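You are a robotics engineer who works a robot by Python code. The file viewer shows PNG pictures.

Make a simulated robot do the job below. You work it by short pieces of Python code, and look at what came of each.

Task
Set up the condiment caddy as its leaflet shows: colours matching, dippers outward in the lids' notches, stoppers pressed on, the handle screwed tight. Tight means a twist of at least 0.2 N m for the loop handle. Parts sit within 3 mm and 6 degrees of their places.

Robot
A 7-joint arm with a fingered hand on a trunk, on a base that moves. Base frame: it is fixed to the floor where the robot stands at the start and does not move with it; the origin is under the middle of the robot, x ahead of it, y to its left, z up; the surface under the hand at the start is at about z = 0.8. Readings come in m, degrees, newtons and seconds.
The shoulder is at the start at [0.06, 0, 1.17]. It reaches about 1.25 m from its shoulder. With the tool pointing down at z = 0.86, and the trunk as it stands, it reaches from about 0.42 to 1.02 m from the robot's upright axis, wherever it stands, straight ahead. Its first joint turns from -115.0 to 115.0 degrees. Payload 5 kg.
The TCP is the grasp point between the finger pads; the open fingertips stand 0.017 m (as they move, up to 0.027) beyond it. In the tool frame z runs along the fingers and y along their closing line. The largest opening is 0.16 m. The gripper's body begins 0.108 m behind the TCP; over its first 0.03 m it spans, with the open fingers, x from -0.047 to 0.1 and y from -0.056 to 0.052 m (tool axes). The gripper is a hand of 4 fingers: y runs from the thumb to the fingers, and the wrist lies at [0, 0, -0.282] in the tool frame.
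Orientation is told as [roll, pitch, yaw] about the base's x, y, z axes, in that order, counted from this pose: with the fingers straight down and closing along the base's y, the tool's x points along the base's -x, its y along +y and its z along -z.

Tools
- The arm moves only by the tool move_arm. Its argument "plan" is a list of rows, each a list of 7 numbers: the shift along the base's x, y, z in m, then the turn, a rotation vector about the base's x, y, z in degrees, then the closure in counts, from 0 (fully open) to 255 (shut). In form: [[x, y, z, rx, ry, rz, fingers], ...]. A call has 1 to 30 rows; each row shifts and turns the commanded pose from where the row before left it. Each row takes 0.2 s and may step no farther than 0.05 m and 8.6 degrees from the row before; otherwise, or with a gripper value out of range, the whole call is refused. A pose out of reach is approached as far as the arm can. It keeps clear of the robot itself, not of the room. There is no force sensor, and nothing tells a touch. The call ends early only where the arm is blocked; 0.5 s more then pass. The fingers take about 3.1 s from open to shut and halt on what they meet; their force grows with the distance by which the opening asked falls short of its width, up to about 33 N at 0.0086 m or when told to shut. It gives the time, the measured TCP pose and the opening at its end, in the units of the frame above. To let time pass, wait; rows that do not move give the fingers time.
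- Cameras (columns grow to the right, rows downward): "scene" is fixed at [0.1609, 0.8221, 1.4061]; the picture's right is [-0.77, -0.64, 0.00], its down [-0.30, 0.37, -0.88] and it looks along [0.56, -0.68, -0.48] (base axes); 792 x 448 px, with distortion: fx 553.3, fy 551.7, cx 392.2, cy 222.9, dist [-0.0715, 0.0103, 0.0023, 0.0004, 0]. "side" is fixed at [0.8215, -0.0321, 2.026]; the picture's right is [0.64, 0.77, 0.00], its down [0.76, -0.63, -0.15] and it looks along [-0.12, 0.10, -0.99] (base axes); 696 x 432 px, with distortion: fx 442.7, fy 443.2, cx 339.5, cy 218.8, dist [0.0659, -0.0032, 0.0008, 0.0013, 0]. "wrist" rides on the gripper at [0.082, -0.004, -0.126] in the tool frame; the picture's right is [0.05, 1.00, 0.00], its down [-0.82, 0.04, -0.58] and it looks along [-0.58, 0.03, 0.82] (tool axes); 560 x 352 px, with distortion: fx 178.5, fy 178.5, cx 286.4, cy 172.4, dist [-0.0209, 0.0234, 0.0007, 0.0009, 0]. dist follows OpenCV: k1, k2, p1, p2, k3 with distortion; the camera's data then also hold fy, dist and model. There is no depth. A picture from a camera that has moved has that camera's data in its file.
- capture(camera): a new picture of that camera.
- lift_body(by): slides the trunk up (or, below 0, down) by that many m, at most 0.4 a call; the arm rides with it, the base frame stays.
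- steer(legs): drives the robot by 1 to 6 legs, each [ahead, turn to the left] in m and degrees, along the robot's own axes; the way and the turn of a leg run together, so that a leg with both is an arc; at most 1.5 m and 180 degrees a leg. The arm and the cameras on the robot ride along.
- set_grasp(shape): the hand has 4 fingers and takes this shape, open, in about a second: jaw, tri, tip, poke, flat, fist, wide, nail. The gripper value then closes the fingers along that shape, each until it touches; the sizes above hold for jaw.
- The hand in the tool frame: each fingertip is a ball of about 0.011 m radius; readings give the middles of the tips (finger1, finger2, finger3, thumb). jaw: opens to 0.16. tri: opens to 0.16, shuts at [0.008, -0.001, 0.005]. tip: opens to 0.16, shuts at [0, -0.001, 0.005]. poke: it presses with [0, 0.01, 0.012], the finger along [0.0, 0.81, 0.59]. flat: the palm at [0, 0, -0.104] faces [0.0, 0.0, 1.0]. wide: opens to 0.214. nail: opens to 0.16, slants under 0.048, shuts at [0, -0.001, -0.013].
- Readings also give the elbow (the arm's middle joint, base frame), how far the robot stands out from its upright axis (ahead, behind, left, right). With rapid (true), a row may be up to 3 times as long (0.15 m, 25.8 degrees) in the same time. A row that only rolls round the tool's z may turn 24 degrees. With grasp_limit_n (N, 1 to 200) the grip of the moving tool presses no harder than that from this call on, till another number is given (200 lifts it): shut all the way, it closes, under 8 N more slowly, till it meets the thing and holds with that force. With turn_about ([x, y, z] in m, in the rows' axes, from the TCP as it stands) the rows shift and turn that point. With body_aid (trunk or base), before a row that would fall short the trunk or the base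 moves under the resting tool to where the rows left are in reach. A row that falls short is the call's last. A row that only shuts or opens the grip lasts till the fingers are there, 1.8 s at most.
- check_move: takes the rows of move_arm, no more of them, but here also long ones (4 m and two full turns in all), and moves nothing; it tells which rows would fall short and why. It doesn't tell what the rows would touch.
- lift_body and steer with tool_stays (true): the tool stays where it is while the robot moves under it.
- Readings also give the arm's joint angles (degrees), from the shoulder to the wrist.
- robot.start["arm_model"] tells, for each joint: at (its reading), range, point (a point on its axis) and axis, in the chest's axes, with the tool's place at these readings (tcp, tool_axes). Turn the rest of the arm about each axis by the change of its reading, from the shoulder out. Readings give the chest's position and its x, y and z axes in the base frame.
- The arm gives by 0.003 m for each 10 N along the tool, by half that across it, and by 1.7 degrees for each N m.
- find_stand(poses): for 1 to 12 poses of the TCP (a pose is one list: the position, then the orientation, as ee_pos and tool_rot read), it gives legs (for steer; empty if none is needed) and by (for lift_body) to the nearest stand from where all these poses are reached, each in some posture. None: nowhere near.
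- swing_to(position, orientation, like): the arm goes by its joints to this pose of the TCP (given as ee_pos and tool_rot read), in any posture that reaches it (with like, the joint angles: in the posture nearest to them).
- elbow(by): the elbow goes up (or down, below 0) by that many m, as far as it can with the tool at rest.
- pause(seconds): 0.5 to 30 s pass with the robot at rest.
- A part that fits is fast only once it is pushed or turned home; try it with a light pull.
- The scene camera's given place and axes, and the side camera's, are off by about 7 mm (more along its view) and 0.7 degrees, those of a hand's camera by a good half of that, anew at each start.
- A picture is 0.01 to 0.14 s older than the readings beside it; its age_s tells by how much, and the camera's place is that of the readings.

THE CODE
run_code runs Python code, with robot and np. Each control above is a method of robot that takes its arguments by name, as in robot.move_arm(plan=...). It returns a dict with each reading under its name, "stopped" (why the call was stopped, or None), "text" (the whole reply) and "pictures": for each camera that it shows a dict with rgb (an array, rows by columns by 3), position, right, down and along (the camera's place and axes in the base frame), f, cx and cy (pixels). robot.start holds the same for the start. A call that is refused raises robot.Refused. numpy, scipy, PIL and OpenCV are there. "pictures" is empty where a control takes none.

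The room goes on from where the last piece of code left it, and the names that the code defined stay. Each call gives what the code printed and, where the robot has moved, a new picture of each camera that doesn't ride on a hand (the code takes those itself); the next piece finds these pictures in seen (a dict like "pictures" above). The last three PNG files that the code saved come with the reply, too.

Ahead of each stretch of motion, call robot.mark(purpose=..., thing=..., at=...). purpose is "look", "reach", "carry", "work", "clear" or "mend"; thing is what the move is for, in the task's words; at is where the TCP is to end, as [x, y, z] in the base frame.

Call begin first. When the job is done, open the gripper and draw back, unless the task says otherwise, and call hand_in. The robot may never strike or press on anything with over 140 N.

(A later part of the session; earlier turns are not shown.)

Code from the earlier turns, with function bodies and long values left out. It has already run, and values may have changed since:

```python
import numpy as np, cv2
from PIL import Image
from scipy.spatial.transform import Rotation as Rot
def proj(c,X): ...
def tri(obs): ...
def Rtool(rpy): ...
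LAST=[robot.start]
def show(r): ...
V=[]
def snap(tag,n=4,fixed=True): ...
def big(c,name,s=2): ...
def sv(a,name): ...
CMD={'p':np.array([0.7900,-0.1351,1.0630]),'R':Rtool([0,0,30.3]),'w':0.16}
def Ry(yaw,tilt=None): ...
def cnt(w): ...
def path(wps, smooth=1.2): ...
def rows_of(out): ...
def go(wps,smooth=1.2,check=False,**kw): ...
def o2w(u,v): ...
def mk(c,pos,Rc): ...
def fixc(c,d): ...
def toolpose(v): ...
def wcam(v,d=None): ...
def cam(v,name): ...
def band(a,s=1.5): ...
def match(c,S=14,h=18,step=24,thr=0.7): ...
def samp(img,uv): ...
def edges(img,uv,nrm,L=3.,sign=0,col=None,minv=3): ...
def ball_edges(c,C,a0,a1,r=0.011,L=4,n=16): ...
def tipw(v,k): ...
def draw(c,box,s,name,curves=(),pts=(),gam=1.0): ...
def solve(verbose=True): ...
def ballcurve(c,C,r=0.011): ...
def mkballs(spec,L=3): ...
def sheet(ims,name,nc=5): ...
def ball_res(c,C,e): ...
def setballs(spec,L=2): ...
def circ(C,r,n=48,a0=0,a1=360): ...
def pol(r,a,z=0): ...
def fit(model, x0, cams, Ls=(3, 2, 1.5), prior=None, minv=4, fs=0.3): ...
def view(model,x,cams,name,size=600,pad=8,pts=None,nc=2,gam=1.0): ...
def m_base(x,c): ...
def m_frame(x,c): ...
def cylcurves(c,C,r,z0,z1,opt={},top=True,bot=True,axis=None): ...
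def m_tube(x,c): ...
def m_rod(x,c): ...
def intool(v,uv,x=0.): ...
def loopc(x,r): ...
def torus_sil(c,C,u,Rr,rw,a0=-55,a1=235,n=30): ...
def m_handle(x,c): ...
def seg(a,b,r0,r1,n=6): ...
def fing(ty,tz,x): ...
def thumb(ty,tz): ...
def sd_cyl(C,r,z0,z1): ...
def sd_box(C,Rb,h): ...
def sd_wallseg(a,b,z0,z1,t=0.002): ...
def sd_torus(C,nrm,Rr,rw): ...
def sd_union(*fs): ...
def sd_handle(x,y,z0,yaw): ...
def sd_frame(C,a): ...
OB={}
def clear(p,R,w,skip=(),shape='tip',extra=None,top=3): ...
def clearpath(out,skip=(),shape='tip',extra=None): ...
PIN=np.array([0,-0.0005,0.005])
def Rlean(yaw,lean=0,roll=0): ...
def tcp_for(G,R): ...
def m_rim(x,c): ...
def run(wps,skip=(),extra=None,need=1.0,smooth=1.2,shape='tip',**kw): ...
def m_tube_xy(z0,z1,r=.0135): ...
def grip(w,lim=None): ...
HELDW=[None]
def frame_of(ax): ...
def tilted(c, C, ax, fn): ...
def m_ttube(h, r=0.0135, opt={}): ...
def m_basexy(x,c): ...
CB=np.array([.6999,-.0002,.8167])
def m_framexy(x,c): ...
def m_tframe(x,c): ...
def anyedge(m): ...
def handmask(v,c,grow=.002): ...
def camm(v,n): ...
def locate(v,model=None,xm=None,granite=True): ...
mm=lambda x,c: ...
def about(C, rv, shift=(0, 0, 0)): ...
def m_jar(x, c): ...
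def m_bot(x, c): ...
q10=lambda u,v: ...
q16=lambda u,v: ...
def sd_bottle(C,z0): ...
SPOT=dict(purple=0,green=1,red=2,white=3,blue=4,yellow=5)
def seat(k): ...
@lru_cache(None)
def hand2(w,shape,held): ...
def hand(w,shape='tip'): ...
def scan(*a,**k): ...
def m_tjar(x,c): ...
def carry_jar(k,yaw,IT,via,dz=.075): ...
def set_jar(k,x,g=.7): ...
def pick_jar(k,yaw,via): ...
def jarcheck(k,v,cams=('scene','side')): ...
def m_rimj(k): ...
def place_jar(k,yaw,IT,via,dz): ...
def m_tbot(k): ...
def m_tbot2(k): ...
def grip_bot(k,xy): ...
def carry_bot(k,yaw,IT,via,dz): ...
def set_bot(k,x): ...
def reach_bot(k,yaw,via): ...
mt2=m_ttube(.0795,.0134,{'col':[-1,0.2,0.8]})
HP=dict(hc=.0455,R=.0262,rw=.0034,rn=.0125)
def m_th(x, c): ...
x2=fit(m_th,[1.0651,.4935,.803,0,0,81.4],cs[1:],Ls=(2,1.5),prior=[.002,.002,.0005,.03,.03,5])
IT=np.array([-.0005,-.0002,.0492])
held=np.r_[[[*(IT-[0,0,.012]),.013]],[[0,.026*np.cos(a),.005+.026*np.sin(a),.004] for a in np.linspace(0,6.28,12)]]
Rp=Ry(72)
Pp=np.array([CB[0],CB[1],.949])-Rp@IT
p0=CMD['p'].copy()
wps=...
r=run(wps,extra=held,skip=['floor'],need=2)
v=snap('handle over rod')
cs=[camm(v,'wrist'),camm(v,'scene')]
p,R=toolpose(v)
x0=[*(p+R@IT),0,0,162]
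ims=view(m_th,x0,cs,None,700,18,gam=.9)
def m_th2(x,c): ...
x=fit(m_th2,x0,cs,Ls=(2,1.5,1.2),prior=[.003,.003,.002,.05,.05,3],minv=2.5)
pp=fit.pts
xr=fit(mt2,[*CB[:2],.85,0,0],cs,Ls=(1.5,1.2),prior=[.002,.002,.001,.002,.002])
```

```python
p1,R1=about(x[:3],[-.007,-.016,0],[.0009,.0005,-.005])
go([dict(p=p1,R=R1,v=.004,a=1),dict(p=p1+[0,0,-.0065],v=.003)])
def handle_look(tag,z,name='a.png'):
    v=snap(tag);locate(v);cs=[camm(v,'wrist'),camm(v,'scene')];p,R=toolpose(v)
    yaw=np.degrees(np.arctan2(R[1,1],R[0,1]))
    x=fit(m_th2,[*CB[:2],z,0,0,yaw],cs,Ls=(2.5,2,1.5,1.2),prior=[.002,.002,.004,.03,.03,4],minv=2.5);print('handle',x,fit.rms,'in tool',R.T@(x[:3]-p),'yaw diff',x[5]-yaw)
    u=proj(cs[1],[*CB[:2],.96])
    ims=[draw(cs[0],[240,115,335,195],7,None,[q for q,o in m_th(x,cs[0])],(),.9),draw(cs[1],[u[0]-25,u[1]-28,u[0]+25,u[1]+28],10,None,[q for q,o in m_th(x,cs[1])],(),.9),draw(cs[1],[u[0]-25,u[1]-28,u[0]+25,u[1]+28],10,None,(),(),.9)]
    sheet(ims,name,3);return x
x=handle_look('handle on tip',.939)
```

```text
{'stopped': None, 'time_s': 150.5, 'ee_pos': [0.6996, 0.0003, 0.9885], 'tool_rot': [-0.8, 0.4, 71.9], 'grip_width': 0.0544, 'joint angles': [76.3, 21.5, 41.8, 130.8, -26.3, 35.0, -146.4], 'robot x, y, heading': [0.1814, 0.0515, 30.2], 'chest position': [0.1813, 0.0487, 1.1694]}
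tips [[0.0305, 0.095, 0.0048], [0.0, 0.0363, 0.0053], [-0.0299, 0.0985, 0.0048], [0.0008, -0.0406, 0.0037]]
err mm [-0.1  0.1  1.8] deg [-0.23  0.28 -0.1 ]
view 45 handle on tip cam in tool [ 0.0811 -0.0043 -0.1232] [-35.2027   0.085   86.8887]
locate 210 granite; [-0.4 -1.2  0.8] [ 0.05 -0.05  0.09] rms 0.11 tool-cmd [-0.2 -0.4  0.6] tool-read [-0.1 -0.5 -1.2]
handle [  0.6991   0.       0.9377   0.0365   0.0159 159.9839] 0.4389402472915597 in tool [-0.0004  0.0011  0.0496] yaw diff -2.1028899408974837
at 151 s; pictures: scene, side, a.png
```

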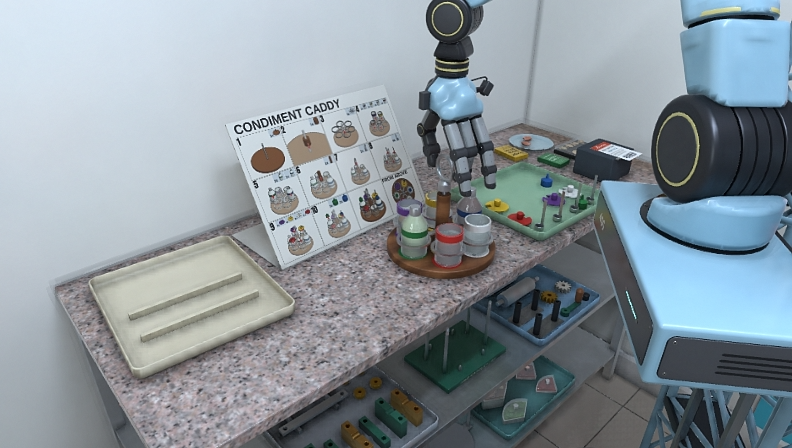

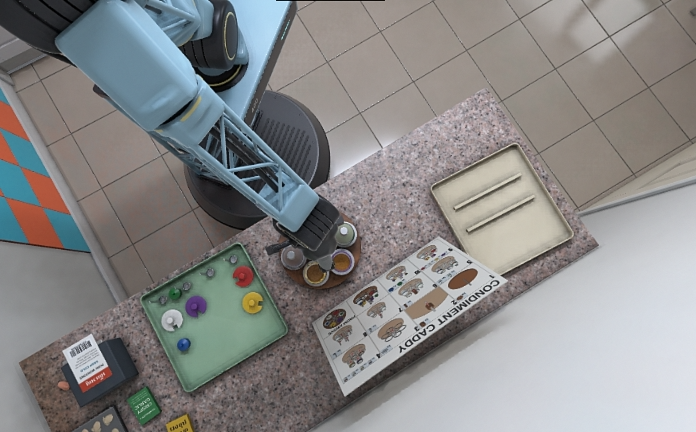

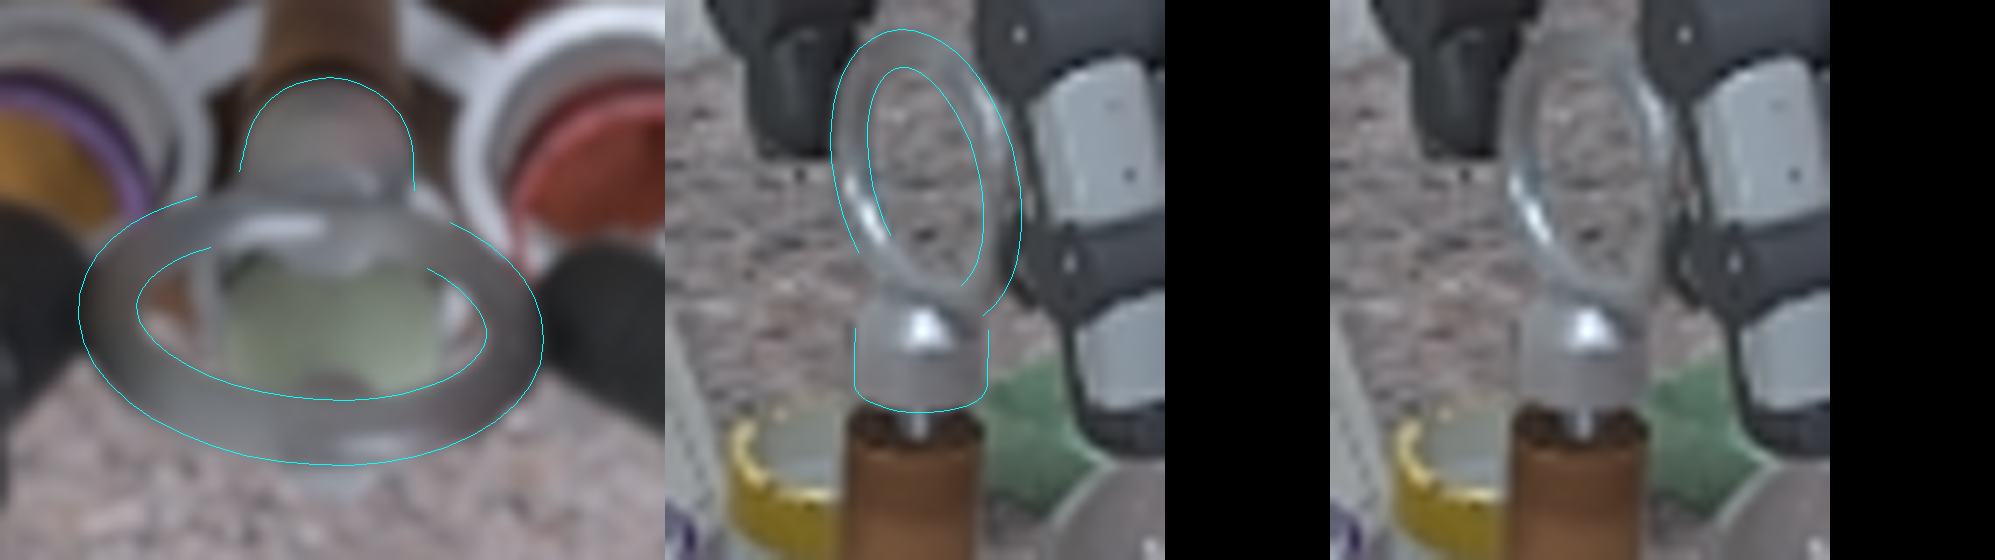

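```python
go([dict(p=CMD['p']+[.0003,0,-.005],v=.0025)])
x=handle_look('handle lower',.934)
```

```text
{'stopped': None, 'time_s': 151.7, 'ee_pos': [0.6994, 0.0005, 0.9841], 'tool_rot': [-1.0, 0.4, 72.0], 'grip_width': 0.0545, 'joint angles': [75.8, 21.9, 41.2, 131.1, -27.1, 34.2, -145.7], 'robot x, y, heading': [0.1814, 0.0515, 30.2], 'chest position': [0.1811, 0.0487, 1.1694]}
tips [[0.0305, 0.095, 0.0048], [-0.0005, 0.0365, 0.0062], [-0.0299, 0.0985, 0.0048], [-0.0001, -0.0385, 0.0027]]
err mm [-0.6  0.3  2.4] deg [-0.29  0.09  0.  ]
view 46 handle lower cam in tool [ 0.0811 -0.0041 -0.124 ] [-35.3333  -0.0003  87.0367]
locate 211 granite; [-0.6 -2.2 -0.3] [-0.05 -0.02  0.15] rms 0.11 tool-cmd [-0.6 -0.9  1. ] tool-read [-0.  -1.2 -1.3]
handle [  0.6995  -0.0005   0.9334   0.0094   0.0191 161.17  ] 0.43130732688267426 in tool [-0.0005  0.0007  0.0494] yaw diff -0.9301137633634937
at 152 s; pictures: scene, side, a.png
```

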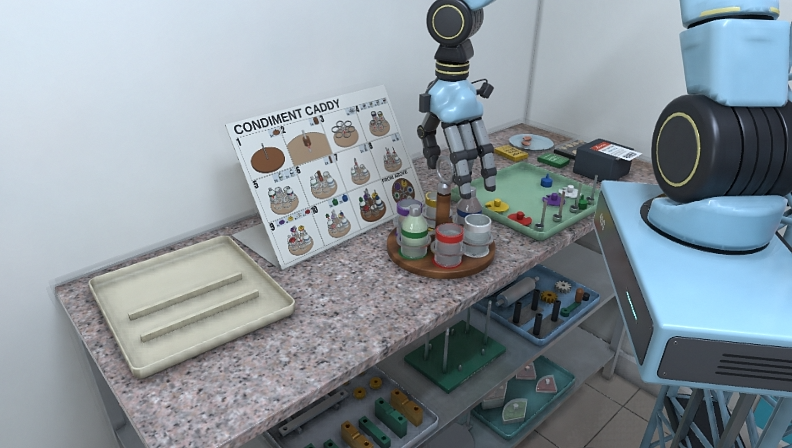

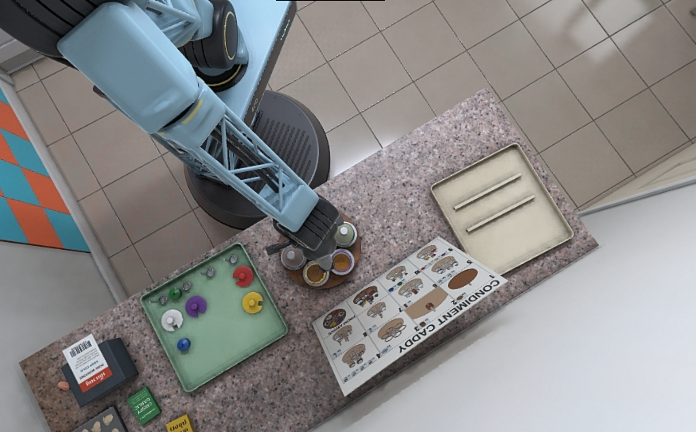

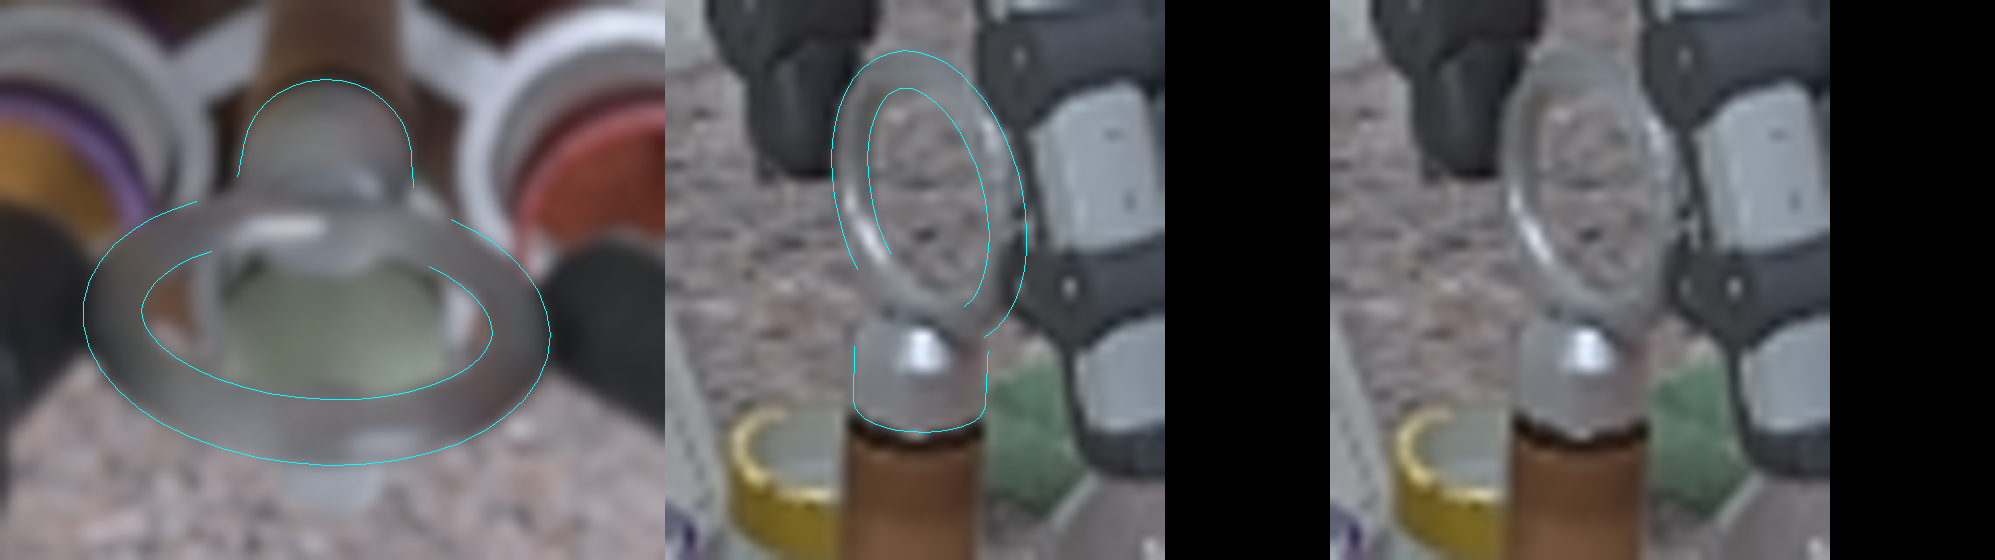

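```python
def turn(deg,dz,a=8.0,smooth=1.2):
    wps=[];n=int(np.ceil(abs(deg)/60))
    for i in range(1,n+1): wps.append(dict(p=CMD['p']+[0,0,dz*i/n],R=Rot.from_euler('z',deg*i/n,degrees=True).as_matrix()@CMD['R'],a=a))
    return go(wps,smooth)
def caddy_angle(v):
    def m(x,c):
        out=[]
        for k in('purple','red','yellow','white'):
            C=np.r_[x[:2],0]+JOFF[k]@Rot.from_euler('z',x[2]-20,degrees=True).as_matrix().T
            out+=m_rimj(k)([*C,.0273,.0224,.0137],c)
        return out
    x=fit(m,[*CB[:2],CANG[0]+20],[camm(v,'scene'),camm(v,'wrist')],Ls=(3,2,1.5),prior=[.002,.002,10]);print('caddy',x[:2],'turned',round(x[2]-20,2),round(fit.rms,2));return x
JOFF={k:np.r_[(seat(k)-CB)[:2],.8865] for k in SPOT};CANG=[0.]
caddy_angle(V[-1])
robot.mark(purpose='work',thing='loop handle',at=(CMD['p']+[0,0,-.004]).tolist())
r=turn(-120,-.0018)
x=handle_look('turn 120',.932);caddy_angle(V[-1])
```

```text
caddy [ 0.6997 -0.0008] turned -0.25 0.44
{'stopped': None, 'time_s': 155.4, 'ee_pos': [0.7007, 0.0009, 0.9831], 'tool_rot': [-1.3, 0.1, -47.9], 'grip_width': 0.0543, 'joint angles': [49.5, 18.3, 11.5, 129.8, -8.2, 33.5, -43.4], 'robot x, y, heading': [0.1814, 0.0515, 30.2], 'chest position': [0.181, 0.0487, 1.1694]}
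tips [[0.0305, 0.095, 0.0048], [-0.0005, 0.0365, 0.0062], [-0.0299, 0.0985, 0.0048], [-0.0001, -0.0385, 0.0027]]
err mm [0.7 0.7 3.2] deg [-0.2   0.23  0.1 ]
view 47 turn 120 cam in tool [ 0.0811 -0.0058 -0.1239] [-35.2476   0.016   87.1033]
locate 174 granite; [ 0.1  1.7 -0.4] [-0.07  0.02  0.08] rms 0.11 tool-cmd [0.1 0.4 1.6] tool-read [-0.6 -0.3 -1.6]
handle [ 0.7002 -0.0001  0.9336 -0.0231  0.034  46.6118] 0.33146159745743026 in tool [-0.0007  0.0007  0.0478] yaw diff 4.5565669971275256
caddy [ 0.6994 -0.0005] turned -0.49 0.46
at 155 s; pictures: scene, side, a.png
```

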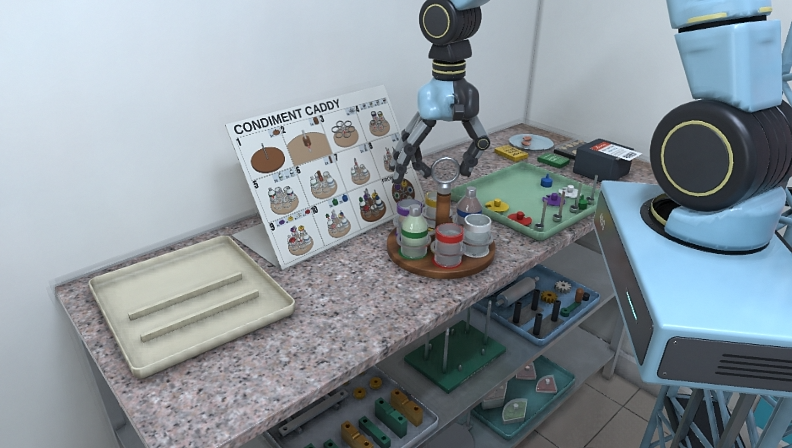

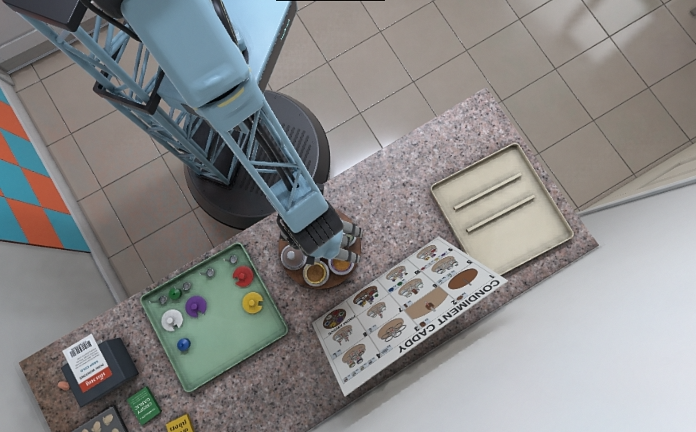

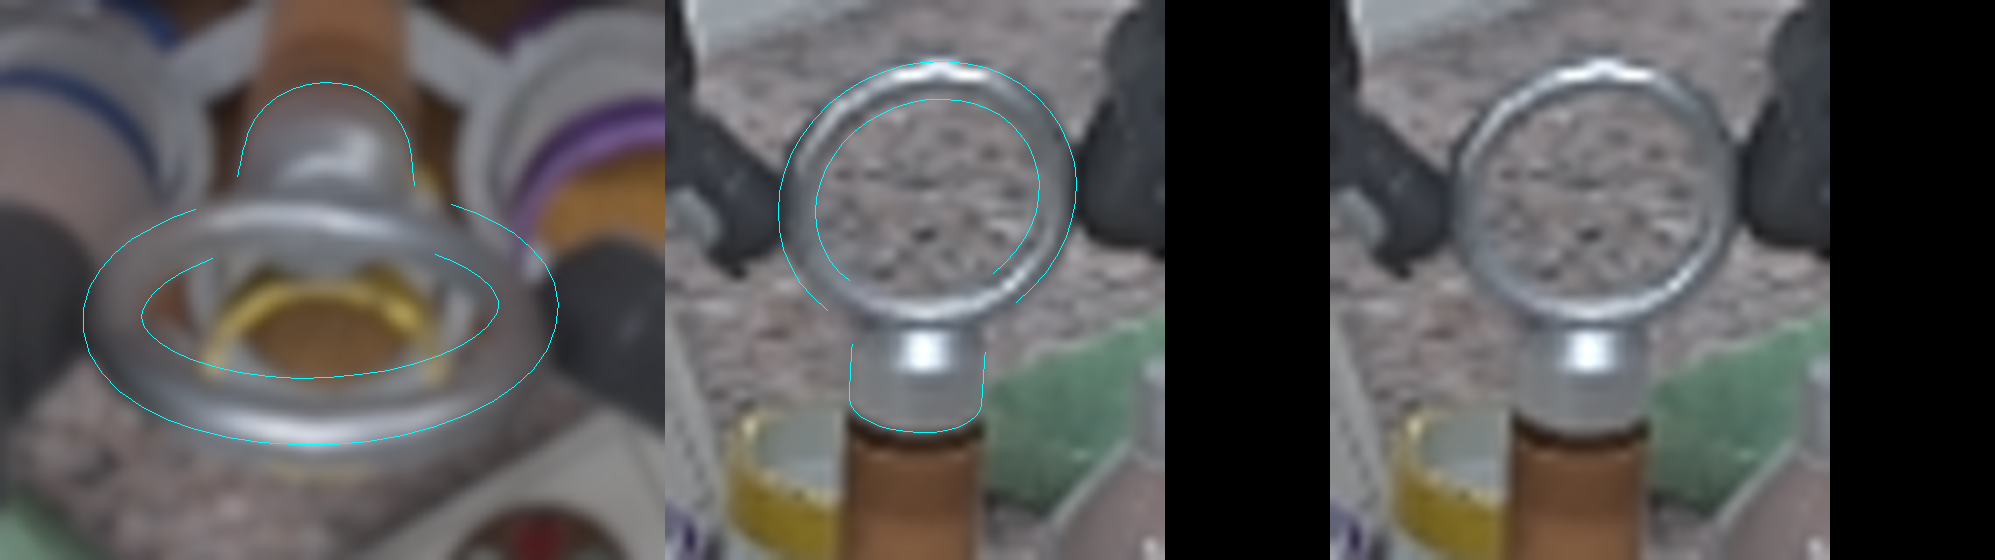

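```python
def gapprof(v):
    c=cam(v,'scene');a0=np.degrees(np.arctan2(*(c['position'][:2]-CB[:2])[::-1]))
    zs=np.arange(.918,.946,.0005)
    return zs,np.array([samp(c['img'],proj(c,circ([*CB[:2],z],.0132,21,a0-45,a0+45))).mean(0) for z in zs])
def nutz(v):
    zs,S=gapprof(v);b=S[:,2];lo=b[(zs>.92)&(zs<.938)].min();k=np.where((b==lo))[0][0];hi=np.median(b[(zs>.9385)&(zs<.9435)]) if zs[k]<.9335 else b.max()
    j=k+np.argmax(b[k:]>(.5*hi+.5*45));return float(np.interp(.5*hi+.5*45,b[j-1:j+1],zs[j-1:j+1])),round(float(lo),1),round(float(hi),1)
from PIL import ImageDraw
im=Image.new('RGB',(1130,620),'white');D=ImageDraw.Draw(im)
for i,col in((41,'black'),(45,'green'),(46,'blue'),(47,'red')):
    zs,S=gapprof(V[i]);D.line([((z-.918)*40000,610-4*s) for z,s in zip(zs,S[:,2])],fill=col,width=2);D.line([((z-.918)*40000,610-4*s) for z,s in zip(zs,S[:,0])],fill=col,width=1)
    if i>41: print(i,nutz(V[i]),toolpose(V[i])[0][2])
for z in np.arange(.918,.946,.002): D.line([((z-.918)*40000,0),((z-.918)*40000,620)],fill='gray');D.text(((z-.918)*40000+2,5),'%.3f'%z,fill='black')
im.save('a.png')
```

```text
45 (0.9373344098664602, 31.4, 110.0) 0.9873291315535284
46 (0.9335601620399483, 23.3, 106.0) 0.9827511550700446
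47 (0.9335164997677337, 29.0, 113.4) 0.9814588450796463
at 155 s; pictures: a.png
```

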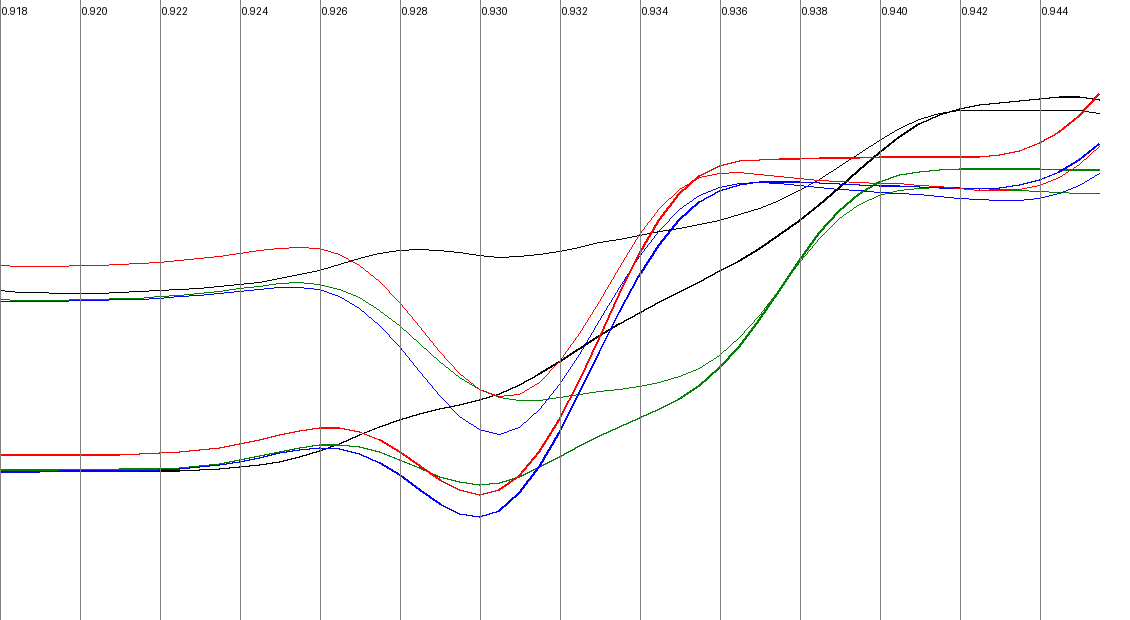

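```python
r=turn(-180,-.0008);print([l for l in r['text'].split('\n') if 'allow' in l])
x=handle_look('turn 300',.932);caddy_angle(V[-1])
def nutz(v):
    zs,S=gapprof(v);g=np.gradient(S[:,2]);k=np.argmax(g*(zs<.94));w=np.clip(g[k-4:k+5]-.5*g[k],0,None);return round(float((zs[k-4:k+5]*w).sum()/w.sum()),5)
print([nutz(V[i]) for i in range(45,len(V))])
```

```text
{'stopped': None, 'time_s': 160.6, 'ee_pos': [0.701, 0.001, 0.9827], 'tool_rot': [-1.1, 0.1, 131.6], 'grip_width': 0.054, 'joint angles': [14.9, 19.4, -28.7, 130.9, 18.7, 32.6, 110.5], 'robot x, y, heading': [0.1814, 0.0515, 30.2], 'chest position': [0.1814, 0.0488, 1.1691]}
tips [[0.0305, 0.095, 0.0048], [-0.0005, 0.0365, 0.0062], [-0.0299, 0.0985, 0.0048], [-0.0001, -0.0385, 0.0027]]
err mm [1.  0.8 3.6] deg [ 0.07 -0.08 -0.4 ]
["joints allow a turn about the tool's z of: [110.0, -360.0]"]
view 48 turn 300 cam in tool [ 0.0813 -0.0035 -0.1237] [-35.2869  -0.001   86.955 ]
locate 144 granite; [ 0.4 -2.  -0.3] [0.01 0.05 0.12] rms 0.08 tool-cmd [ 0.5 -0.9  2. ] tool-read [-0.6 -1.7 -1.6]
handle [   0.7004   -0.0006    0.9321   -0.0159    0.0043 -139.6548] 0.28971220483244825 in tool [-0.0001  0.0009  0.0489] yaw diff -1.3994422279764933
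caddy [ 0.7003 -0.0013] turned -0.46 0.6
[0.93752, 0.93292, 0.93306, 0.93248]
at 161 s; pictures: scene, side, a.png
```

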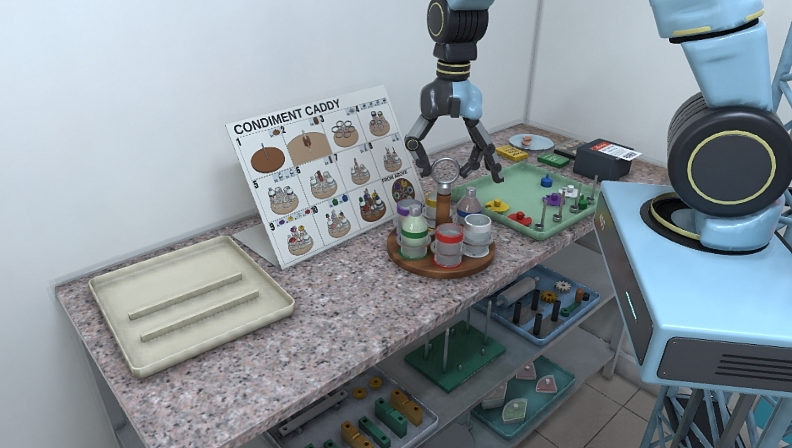

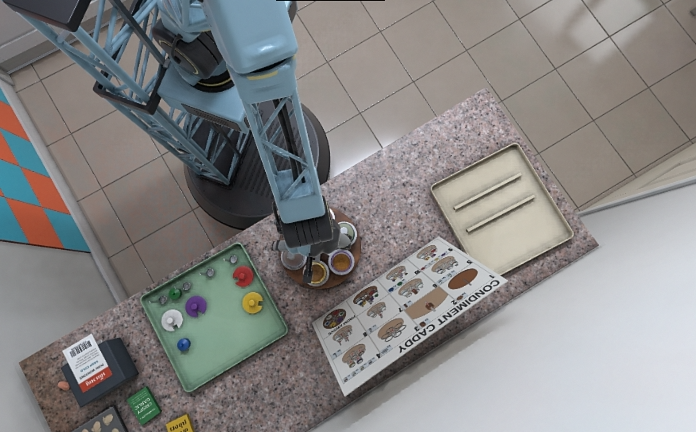

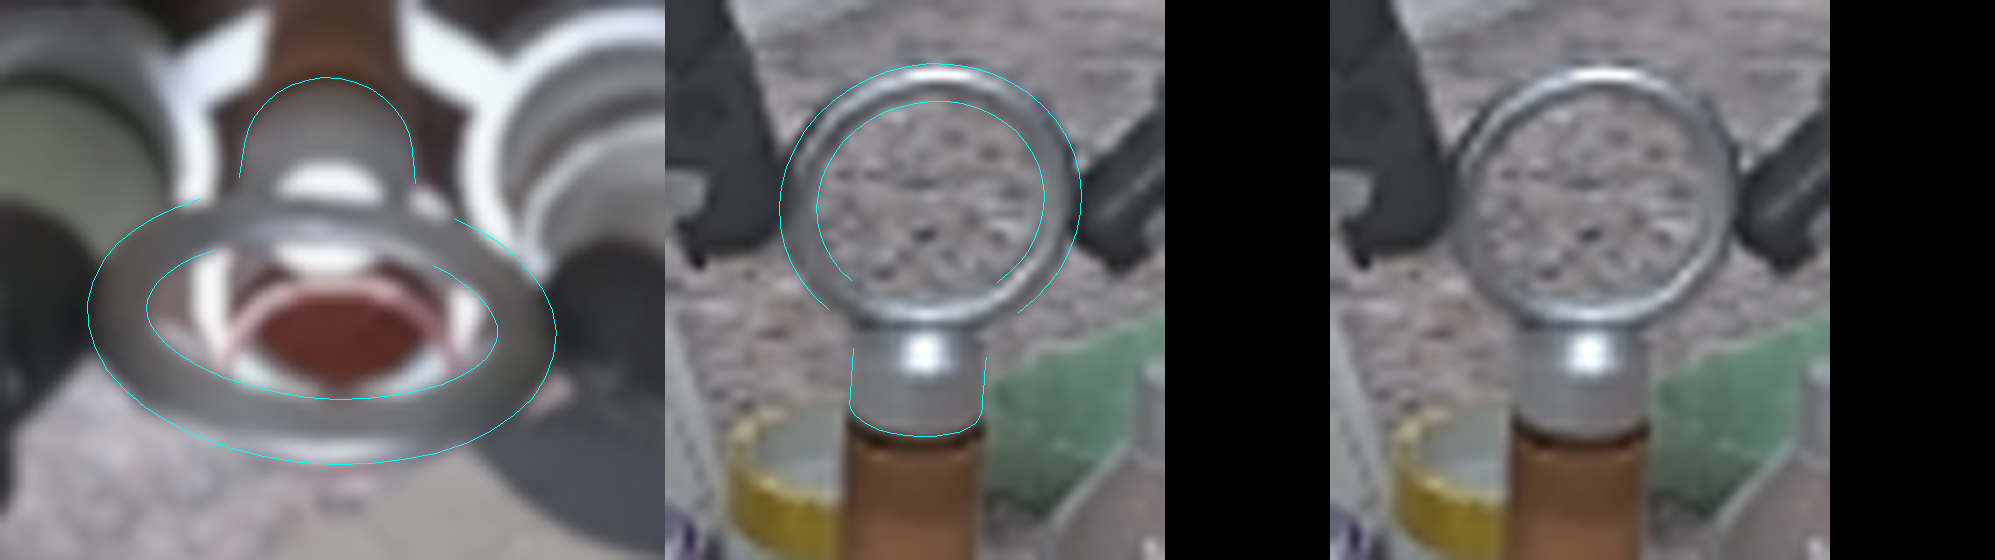

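```python
r=turn(-50,0)
zhold=toolpose(V[-1])[0][2]
robot.mark(purpose='reach',thing='loop handle',at=[*CB[:2],.9805])
grip(.076);HELDW[0]=None
def roll(deg,step=22.):
    # pure roll about the tool's z; deg>0 is anticlockwise from above
    n=int(np.ceil(abs(deg)/step))+1;wts=np.r_[.5,np.ones(n-2),.5] if n>2 else np.ones(n);wts*=deg/wts.sum();ax=-CMD['R'][:,2]
    r=robot.move_arm(plan=[[0,0,0,*map(float,ax*w),cnt(CMD['w'])] for w in wts])
    if r['stopped']: print('STOPPED',r['text'])
    CMD['R']=Rot.from_rotvec(ax*deg,degrees=True).as_matrix()@CMD['R'];show(r)
    print('err mm',np.round(1000*(np.array(r['ee_pos'])-CMD['p']),1),'deg',np.round(Rot.from_matrix(Rtool(r['tool_rot'])@CMD['R'].T).as_rotvec(degrees=True),2));return r
v=snap('released',3);print(nutz(v))
go([dict(p=[CB[0]-.0002,CB[1]+.0002,.9810],R=Ry(82+8),T=1)],smooth=0)
r=roll(352)
x=handle_look('wound back',.932);print(nutz(V[-1]))
```

```text
{'stopped': None, 'time_s': 162.6, 'ee_pos': [0.7007, 0.0009, 0.9827], 'tool_rot': [-1.3, 0.2, 81.8], 'grip_width': 0.0537, 'joint angles': [3.8, 21.7, -40.9, 131.3, 25.9, 33.2, 154.1], 'robot x, y, heading': [0.1814, 0.0515, 30.2], 'chest position': [0.1812, 0.0484, 1.1689]}
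tips [[0.0305, 0.095, 0.0048], [-0.0005, 0.0365, 0.0062], [-0.0298, 0.0947, 0.0052], [0.0005, -0.0394, 0.0037]]
err mm [0.7 0.7 3.6] deg [-0.14 -0.29 -0.2 ]
{'stopped': None, 'time_s': 164.1, 'ee_pos': [0.7005, 0.0009, 0.9816], 'tool_rot': [-1.1, 0.3, 81.9], 'grip_width': 0.0758, 'joint angles': [3.7, 21.8, -40.9, 131.2, 25.8, 33.5, 154.2], 'robot x, y, heading': [0.1814, 0.0515, 30.2], 'chest position': [0.1811, 0.0488, 1.1688]}
tips [[0.03, 0.1234, -0.0143], [0.0004, 0.0474, 0.006], [-0.0297, 0.1227, -0.0125], [0.0004, -0.0508, 0.004]]
view 49 released cam in tool [ 0.0821 -0.0033 -0.1249] [-35.3101  -0.0014  86.9702]
0.93234
{'stopped': None, 'time_s': 165.0, 'ee_pos': [0.6998, 0.0003, 0.9836], 'tool_rot': [0.1, 0.1, 90.0], 'grip_width': 0.0758, 'joint angles': [5.5, 21.7, -39.2, 130.4, 24.0, 34.9, 147.6], 'robot x, y, heading': [0.1814, 0.0515, 30.2], 'chest position': [0.1812, 0.0489, 1.1688]}
tips [[0.0296, 0.1242, -0.0143], [0.0004, 0.0474, 0.006], [-0.0297, 0.1237, -0.0139], [0.0004, -0.0508, 0.004]]
err mm [0.1 0.3 2.6] deg [-0.1  0.1 -0. ]
{'stopped': None, 'time_s': 169.0, 'ee_pos': [0.699, 0.0001, 0.9831], 'tool_rot': [-0.1, 0.1, 82.4], 'grip_width': 0.0757, 'joint angles': [77.9, 22.8, 43.7, 130.6, -28.0, 35.5, -155.1], 'robot x, y, heading': [0.1814, 0.0515, 30.2], 'chest position': [0.1812, 0.0486, 1.1697]}
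tips [[0.0296, 0.1242, -0.0143], [0.0004, 0.0474, 0.006], [-0.0297, 0.1237, -0.0139], [0.0004, -0.0508, 0.004]]
err mm [-0.7  0.1  2.1] deg [-0.11 -0.09  0.4 ]
view 50 wound back cam in tool [ 0.0813 -0.0041 -0.1247] [-35.1452  -0.1811  87.0893]
locate 213 granite; [-0.9 -1.   0.3] [0.04 0.08 0.1 ] rms 0.12 tool-cmd [-1.  -0.5  1.8] tool-read [-0.3 -0.6 -0.3]
handle [  0.7015  -0.0018   0.9321  -0.0363   0.0367 170.071 ] 0.3373886312582538 in tool [ 0.0008 -0.0028  0.0507] yaw diff -2.322554015049974
0.93234
at 169 s; pictures: scene, side, a.png
```

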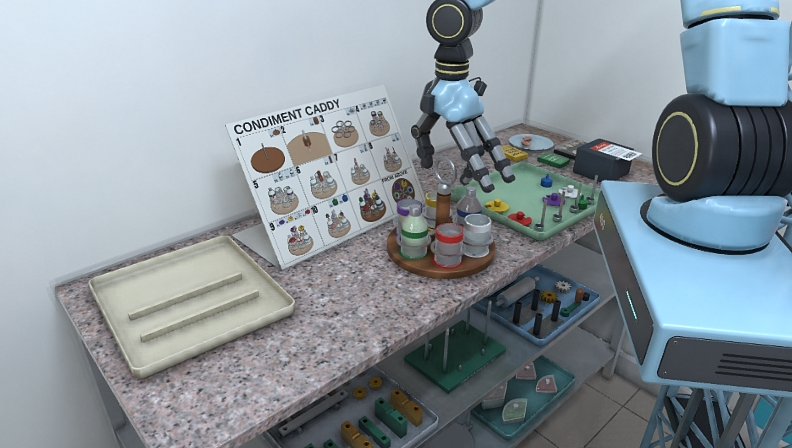

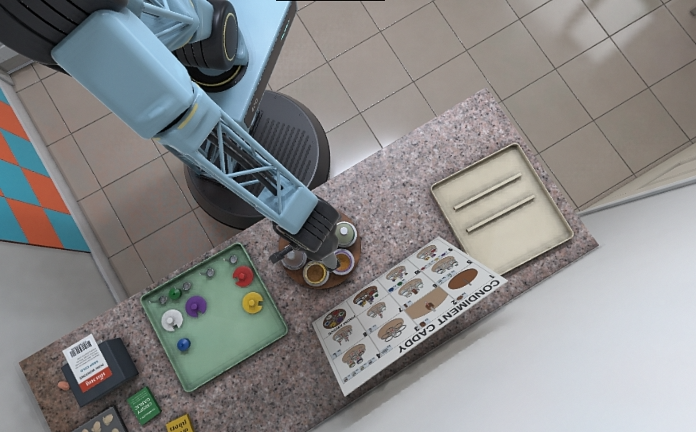

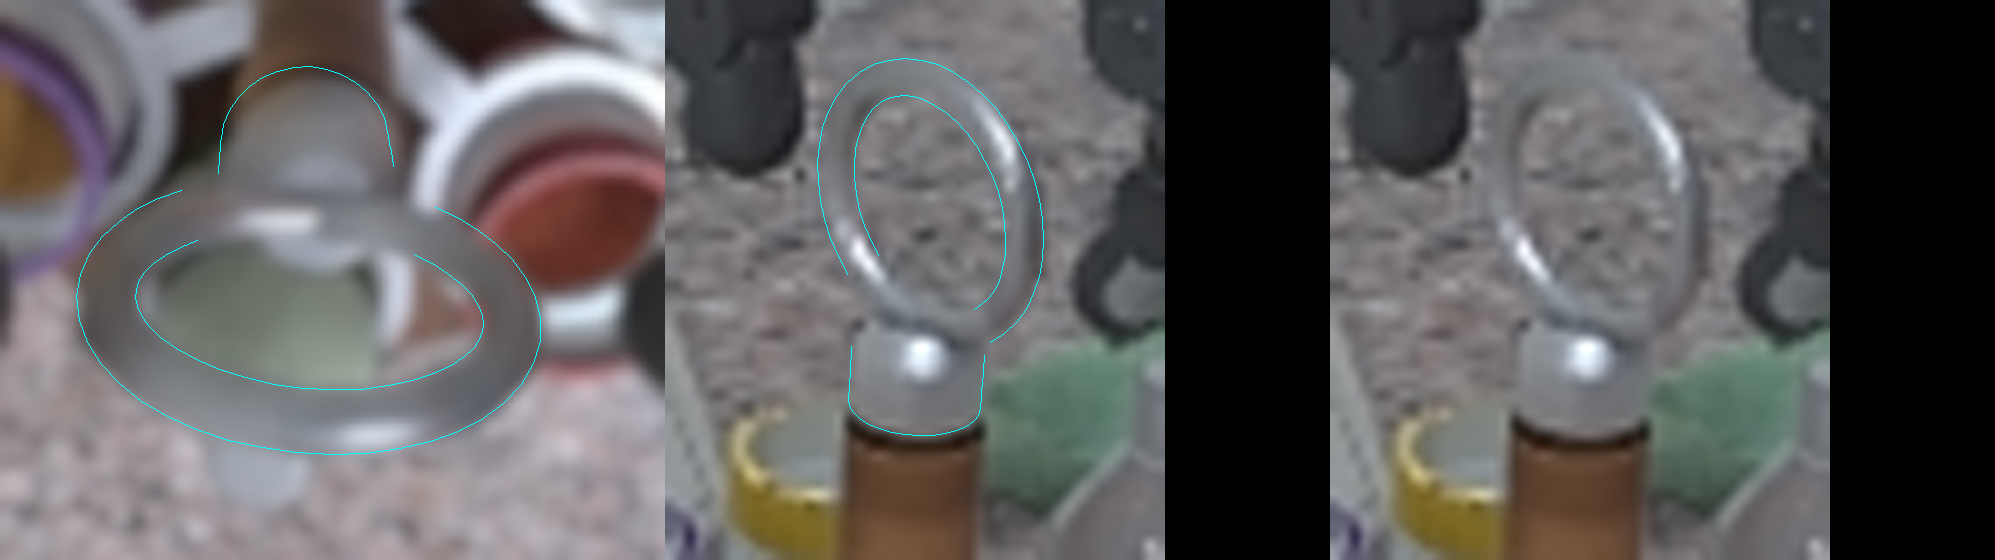

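```python
def state(tag):
    v=snap(tag,4);r=LAST[0]
    e=Rot.from_matrix(toolpose(v)[1]@CMD['R'].T).as_rotvec(degrees=True)
    zs,S=gapprof(v);k=(zs>.925)&(zs<.935)
    print(tag,'nutz',nutz(v),'dark',round(float(S[k,0].min()/S[zs<.923,0].mean()),3),'yaw err cam',round(e[2],2),'tips x',v['tips'][1][0],v['tips'][3][0]);return v
go([dict(p=CMD['p']+[.0007,0,-.0018],R=Ry(81),w=.066,T=1)],smooth=0)
grip(.047,25);HELDW[0]=.055
robot.mark(purpose='work',thing='loop handle',at=(CMD['p']+[0,0,-.001]).tolist())
roll(-180,14);state('turn 530')
x=handle_look('h',.932);caddy_angle(V[-1])
```

```text
{'stopped': None, 'time_s': 169.7, 'ee_pos': [0.6991, 0.0015, 0.9809], 'tool_rot': [-0.2, 0.2, 81.1], 'grip_width': 0.0645, 'joint angles': [77.3, 23.0, 43.1, 130.6, -28.1, 35.2, -153.9], 'robot x, y, heading': [0.1814, 0.0515, 30.2], 'chest position': [0.1811, 0.0487, 1.1697]}
tips [[0.03, 0.1233, -0.0133], [-0.0002, 0.0418, 0.0067], [-0.03, 0.1218, -0.0131], [0.0006, -0.0445, 0.0028]]
err mm [-1.3  1.5  1.7] deg [-0.23 -0.17  0.1 ]
{'stopped': None, 'time_s': 171.6, 'ee_pos': [0.6995, 0.0013, 0.9804], 'tool_rot': [-0.2, 0.2, 81.1], 'grip_width': 0.0533, 'joint angles': [77.3, 23.1, 43.1, 130.6, -28.1, 35.2, -153.9], 'robot x, y, heading': [0.1814, 0.0515, 30.2], 'chest position': [0.1813, 0.0489, 1.1697]}
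tips [[0.0304, 0.0983, 0.0039], [-0.0004, 0.0372, 0.0058], [-0.03, 0.1031, 0.0013], [0.0003, -0.0385, 0.0045]]
{'stopped': None, 'time_s': 174.7, 'ee_pos': [0.6998, -0.0011, 0.9821], 'tool_rot': [-0.2, 0.1, -99.3], 'grip_width': 0.0533, 'joint angles': [39.5, 17.9, -0.7, 130.3, 0.5, 31.9, -0.9], 'robot x, y, heading': [0.1814, 0.0515, 30.2], 'chest position': [0.1813, 0.0485, 1.1697]}
tips [[0.0292, 0.0958, 0.0038], [-0.0004, 0.0372, 0.0058], [-0.0301, 0.1024, 0.0031], [0.0003, -0.0385, 0.0045]]
err mm [-0.6 -1.1  2.9] deg [ 0.13  0.18 -0.3 ]
view 51 turn 530 cam in tool [ 0.082  -0.0048 -0.122 ] [-35.2789   0.0215  87.1235]
turn 530 nutz 0.93171 dark 0.718 yaw err cam -0.44 tips x -0.0004 0.0003
view 52 h cam in tool [ 0.082  -0.0048 -0.122 ] [-35.2789   0.0215  87.1235]
locate 11 granite; [1.1 0.7 0.6] [ 0.   -0.01  0.14] rms 0.07 tool-cmd [-0.4 -0.5  0.5] tool-read [ 0.2  0.6 -2.4]
handle [ 0.7001  0.0001  0.9317 -0.0044 -0.0072 -9.9114] 0.34056323489193335 in tool [0.0004 0.0002 0.048 ] yaw diff -0.606871524624772
caddy [ 0.6996 -0.001 ] turned -0.53 0.44
at 175 s; pictures: scene, side, a.png
```

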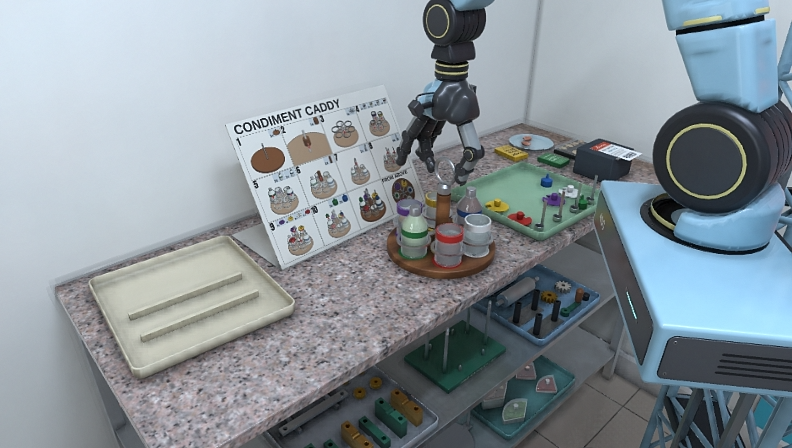

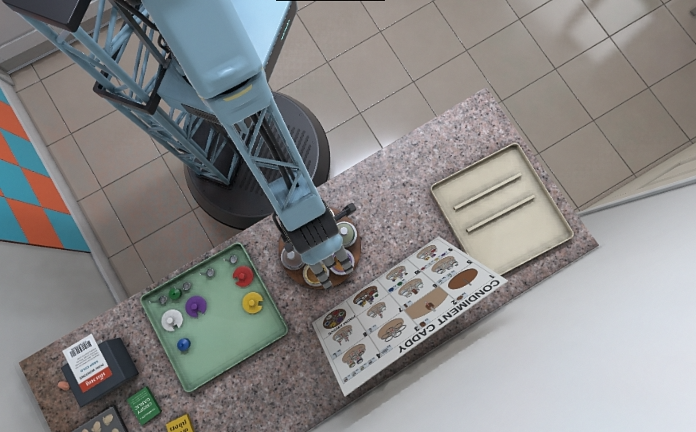

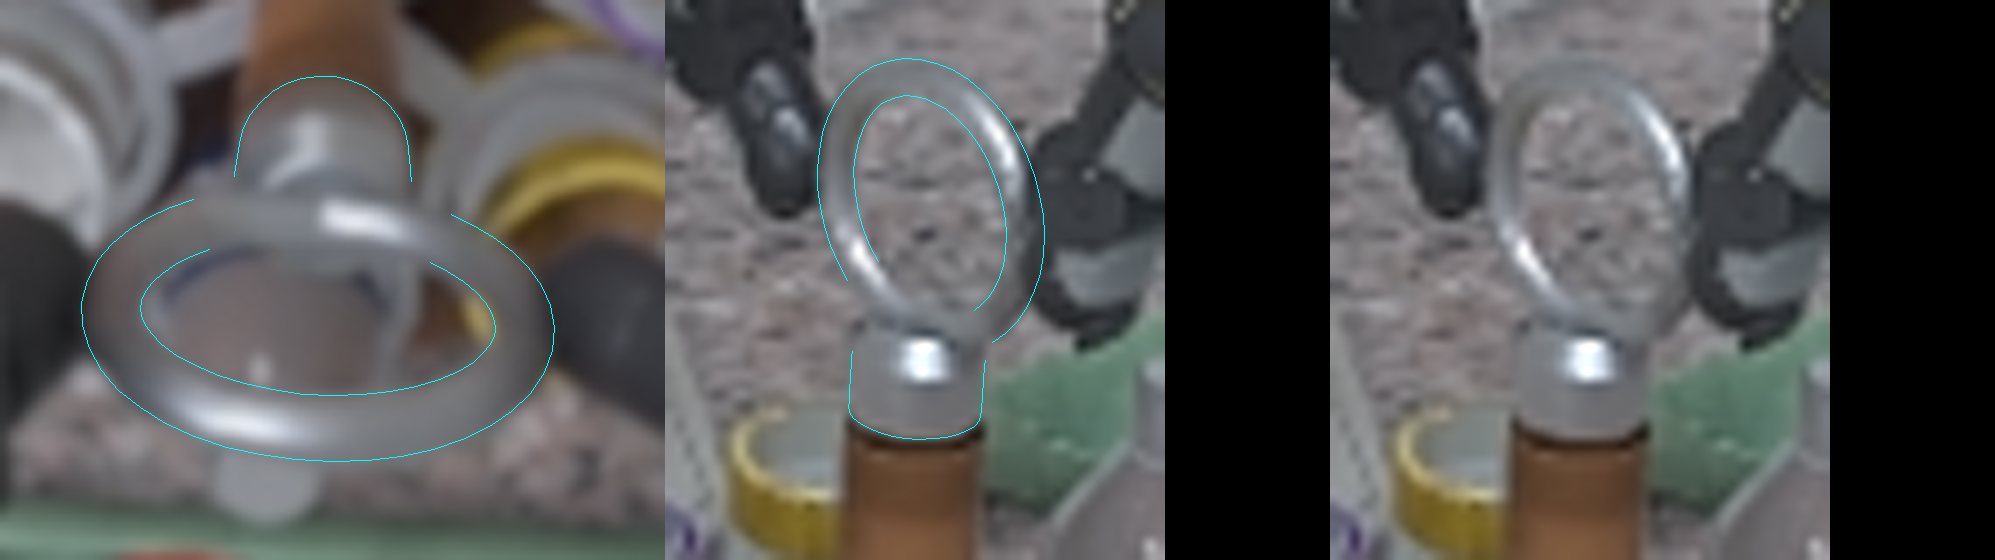

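```python
def gaparea(v):
    zs,S=gapprof(v);a=S[(zs>.921)&(zs<.924)].mean(0);b=S[(zs>.937)&(zs<.941)].mean(0)
    # unmix sleeve, nut and shadow (shadow = darkened sleeve)
    Mx=np.c_[a,b];w=np.linalg.lstsq(Mx,S.T,rcond=None)[0];k=(zs>.9235)&(zs<.9375)
    return round(float((1-w.sum(0))[k].sum()*.5),2)
for i in range(46,len(V)): print(i,nutz(V[i]),gaparea(V[i]))
roll(-180,14);v=state('turn 710');print(gaparea(v));locate(v);caddy_angle(v)
```

```text
46 0.93292 2.24
47 0.93306 1.82
48 0.93248 1.4
49 0.93234 1.56
50 0.93234 1.69
51 0.93171 1.0
52 0.93171 1.02
{'stopped': None, 'time_s': 177.8, 'ee_pos': [0.7007, 0.0006, 0.9805], 'tool_rot': [-0.2, -0.2, 80.7], 'grip_width': 0.0535, 'joint angles': [3.7, 22.6, -41.5, 130.6, 26.8, 34.9, 154.2], 'robot x, y, heading': [0.1814, 0.0515, 30.2], 'chest position': [0.1814, 0.0497, 1.1711]}
tips [[0.0292, 0.0958, 0.0038], [-0.0004, 0.0372, 0.0058], [-0.0301, 0.1024, 0.0031], [0.0003, -0.0385, 0.0045]]
err mm [0.3 0.6 1.3] deg [ 0.17 -0.23 -0.3 ]
view 53 turn 710 cam in tool [ 0.0813 -0.002  -0.1249] [-35.3093  -0.0508  86.9619]
turn 710 nutz 0.93138 dark 0.715 yaw err cam -0.28 tips x -0.0004 0.0003
0.98
locate 191 granite; [ 0.8 -1.7 -0.8] [-0.03 -0.    0.14] rms 0.11 tool-cmd [-0.7  0.1  0.3] tool-read [-1.  -0.5 -1. ]
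caddy [ 0.6997 -0.0008] turned -0.37 0.44
at 178 s; pictures: scene, side
```

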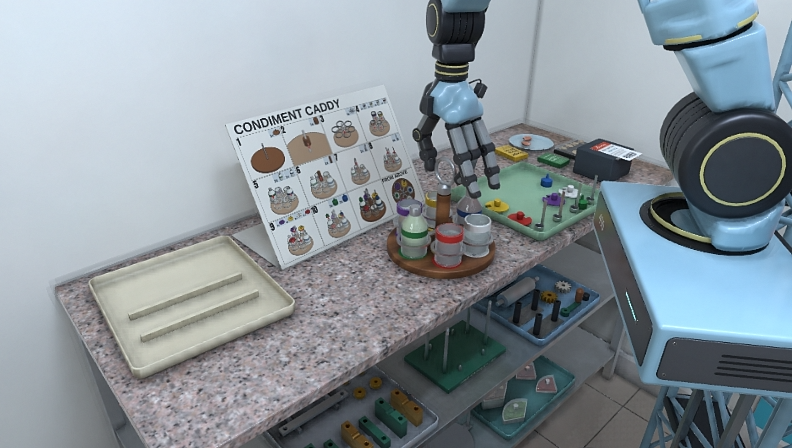

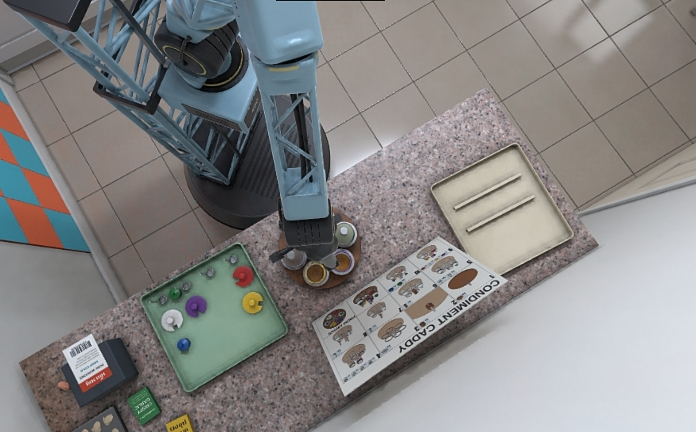

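```python
def rewind(deg=360):
    robot.mark(purpose='reach',thing='loop handle',at=CMD['p'].tolist())
    grip(.074);HELDW[0]=None
    roll(deg)
    v=snap('wound back',2);locate(v);return v
v=rewind()
p,R=toolpose(v);d=np.r_[CB[:2],.9307+.0442]-(p+R@PIN);print('shift',d)
```

```text
{'stopped': None, 'time_s': 179.5, 'ee_pos': [0.6999, 0.0004, 0.9835], 'tool_rot': [-0.2, 0.0, 81.0], 'grip_width': 0.0742, 'joint angles': [3.6, 22.4, -41.7, 130.4, 26.4, 35.2, 154.2], 'robot x, y, heading': [0.1814, 0.0515, 30.2], 'chest position': [0.1811, 0.0496, 1.1712]}
tips [[0.03, 0.1242, -0.0135], [0.0002, 0.048, 0.0059], [-0.0296, 0.1196, -0.0098], [0.0002, -0.0489, 0.0038]]
{'stopped': None, 'time_s': 183.7, 'ee_pos': [0.6997, 0.0002, 0.983], 'tool_rot': [0.0, 0.2, 81.2], 'grip_width': 0.0742, 'joint angles': [77.3, 22.7, 42.8, 130.4, -27.0, 35.6, -155.2], 'robot x, y, heading': [0.1814, 0.0515, 30.2], 'chest position': [0.1813, 0.0494, 1.1709]}
tips [[0.0302, 0.1256, -0.0151], [0.0002, 0.048, 0.0059], [-0.0297, 0.1253, -0.0149], [0.0002, -0.0489, 0.0038]]
err mm [-0.7  0.2  3.8] deg [-0.2   0.03  0.2 ]
view 54 wound back cam in tool [ 0.083  -0.0035 -0.124 ] [-35.3969  -0.065   87.13  ]
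locate 209 granite; [ 0.2 -1.1 -0.2] [0.06 0.01 0.26] rms 0.11 tool-cmd [-0.8 -1.4  2.7] tool-read [-0.1 -1.6 -1.1]
shift [-0.0002  0.0013 -0.002 ]
at 184 s; pictures: scene, side
```

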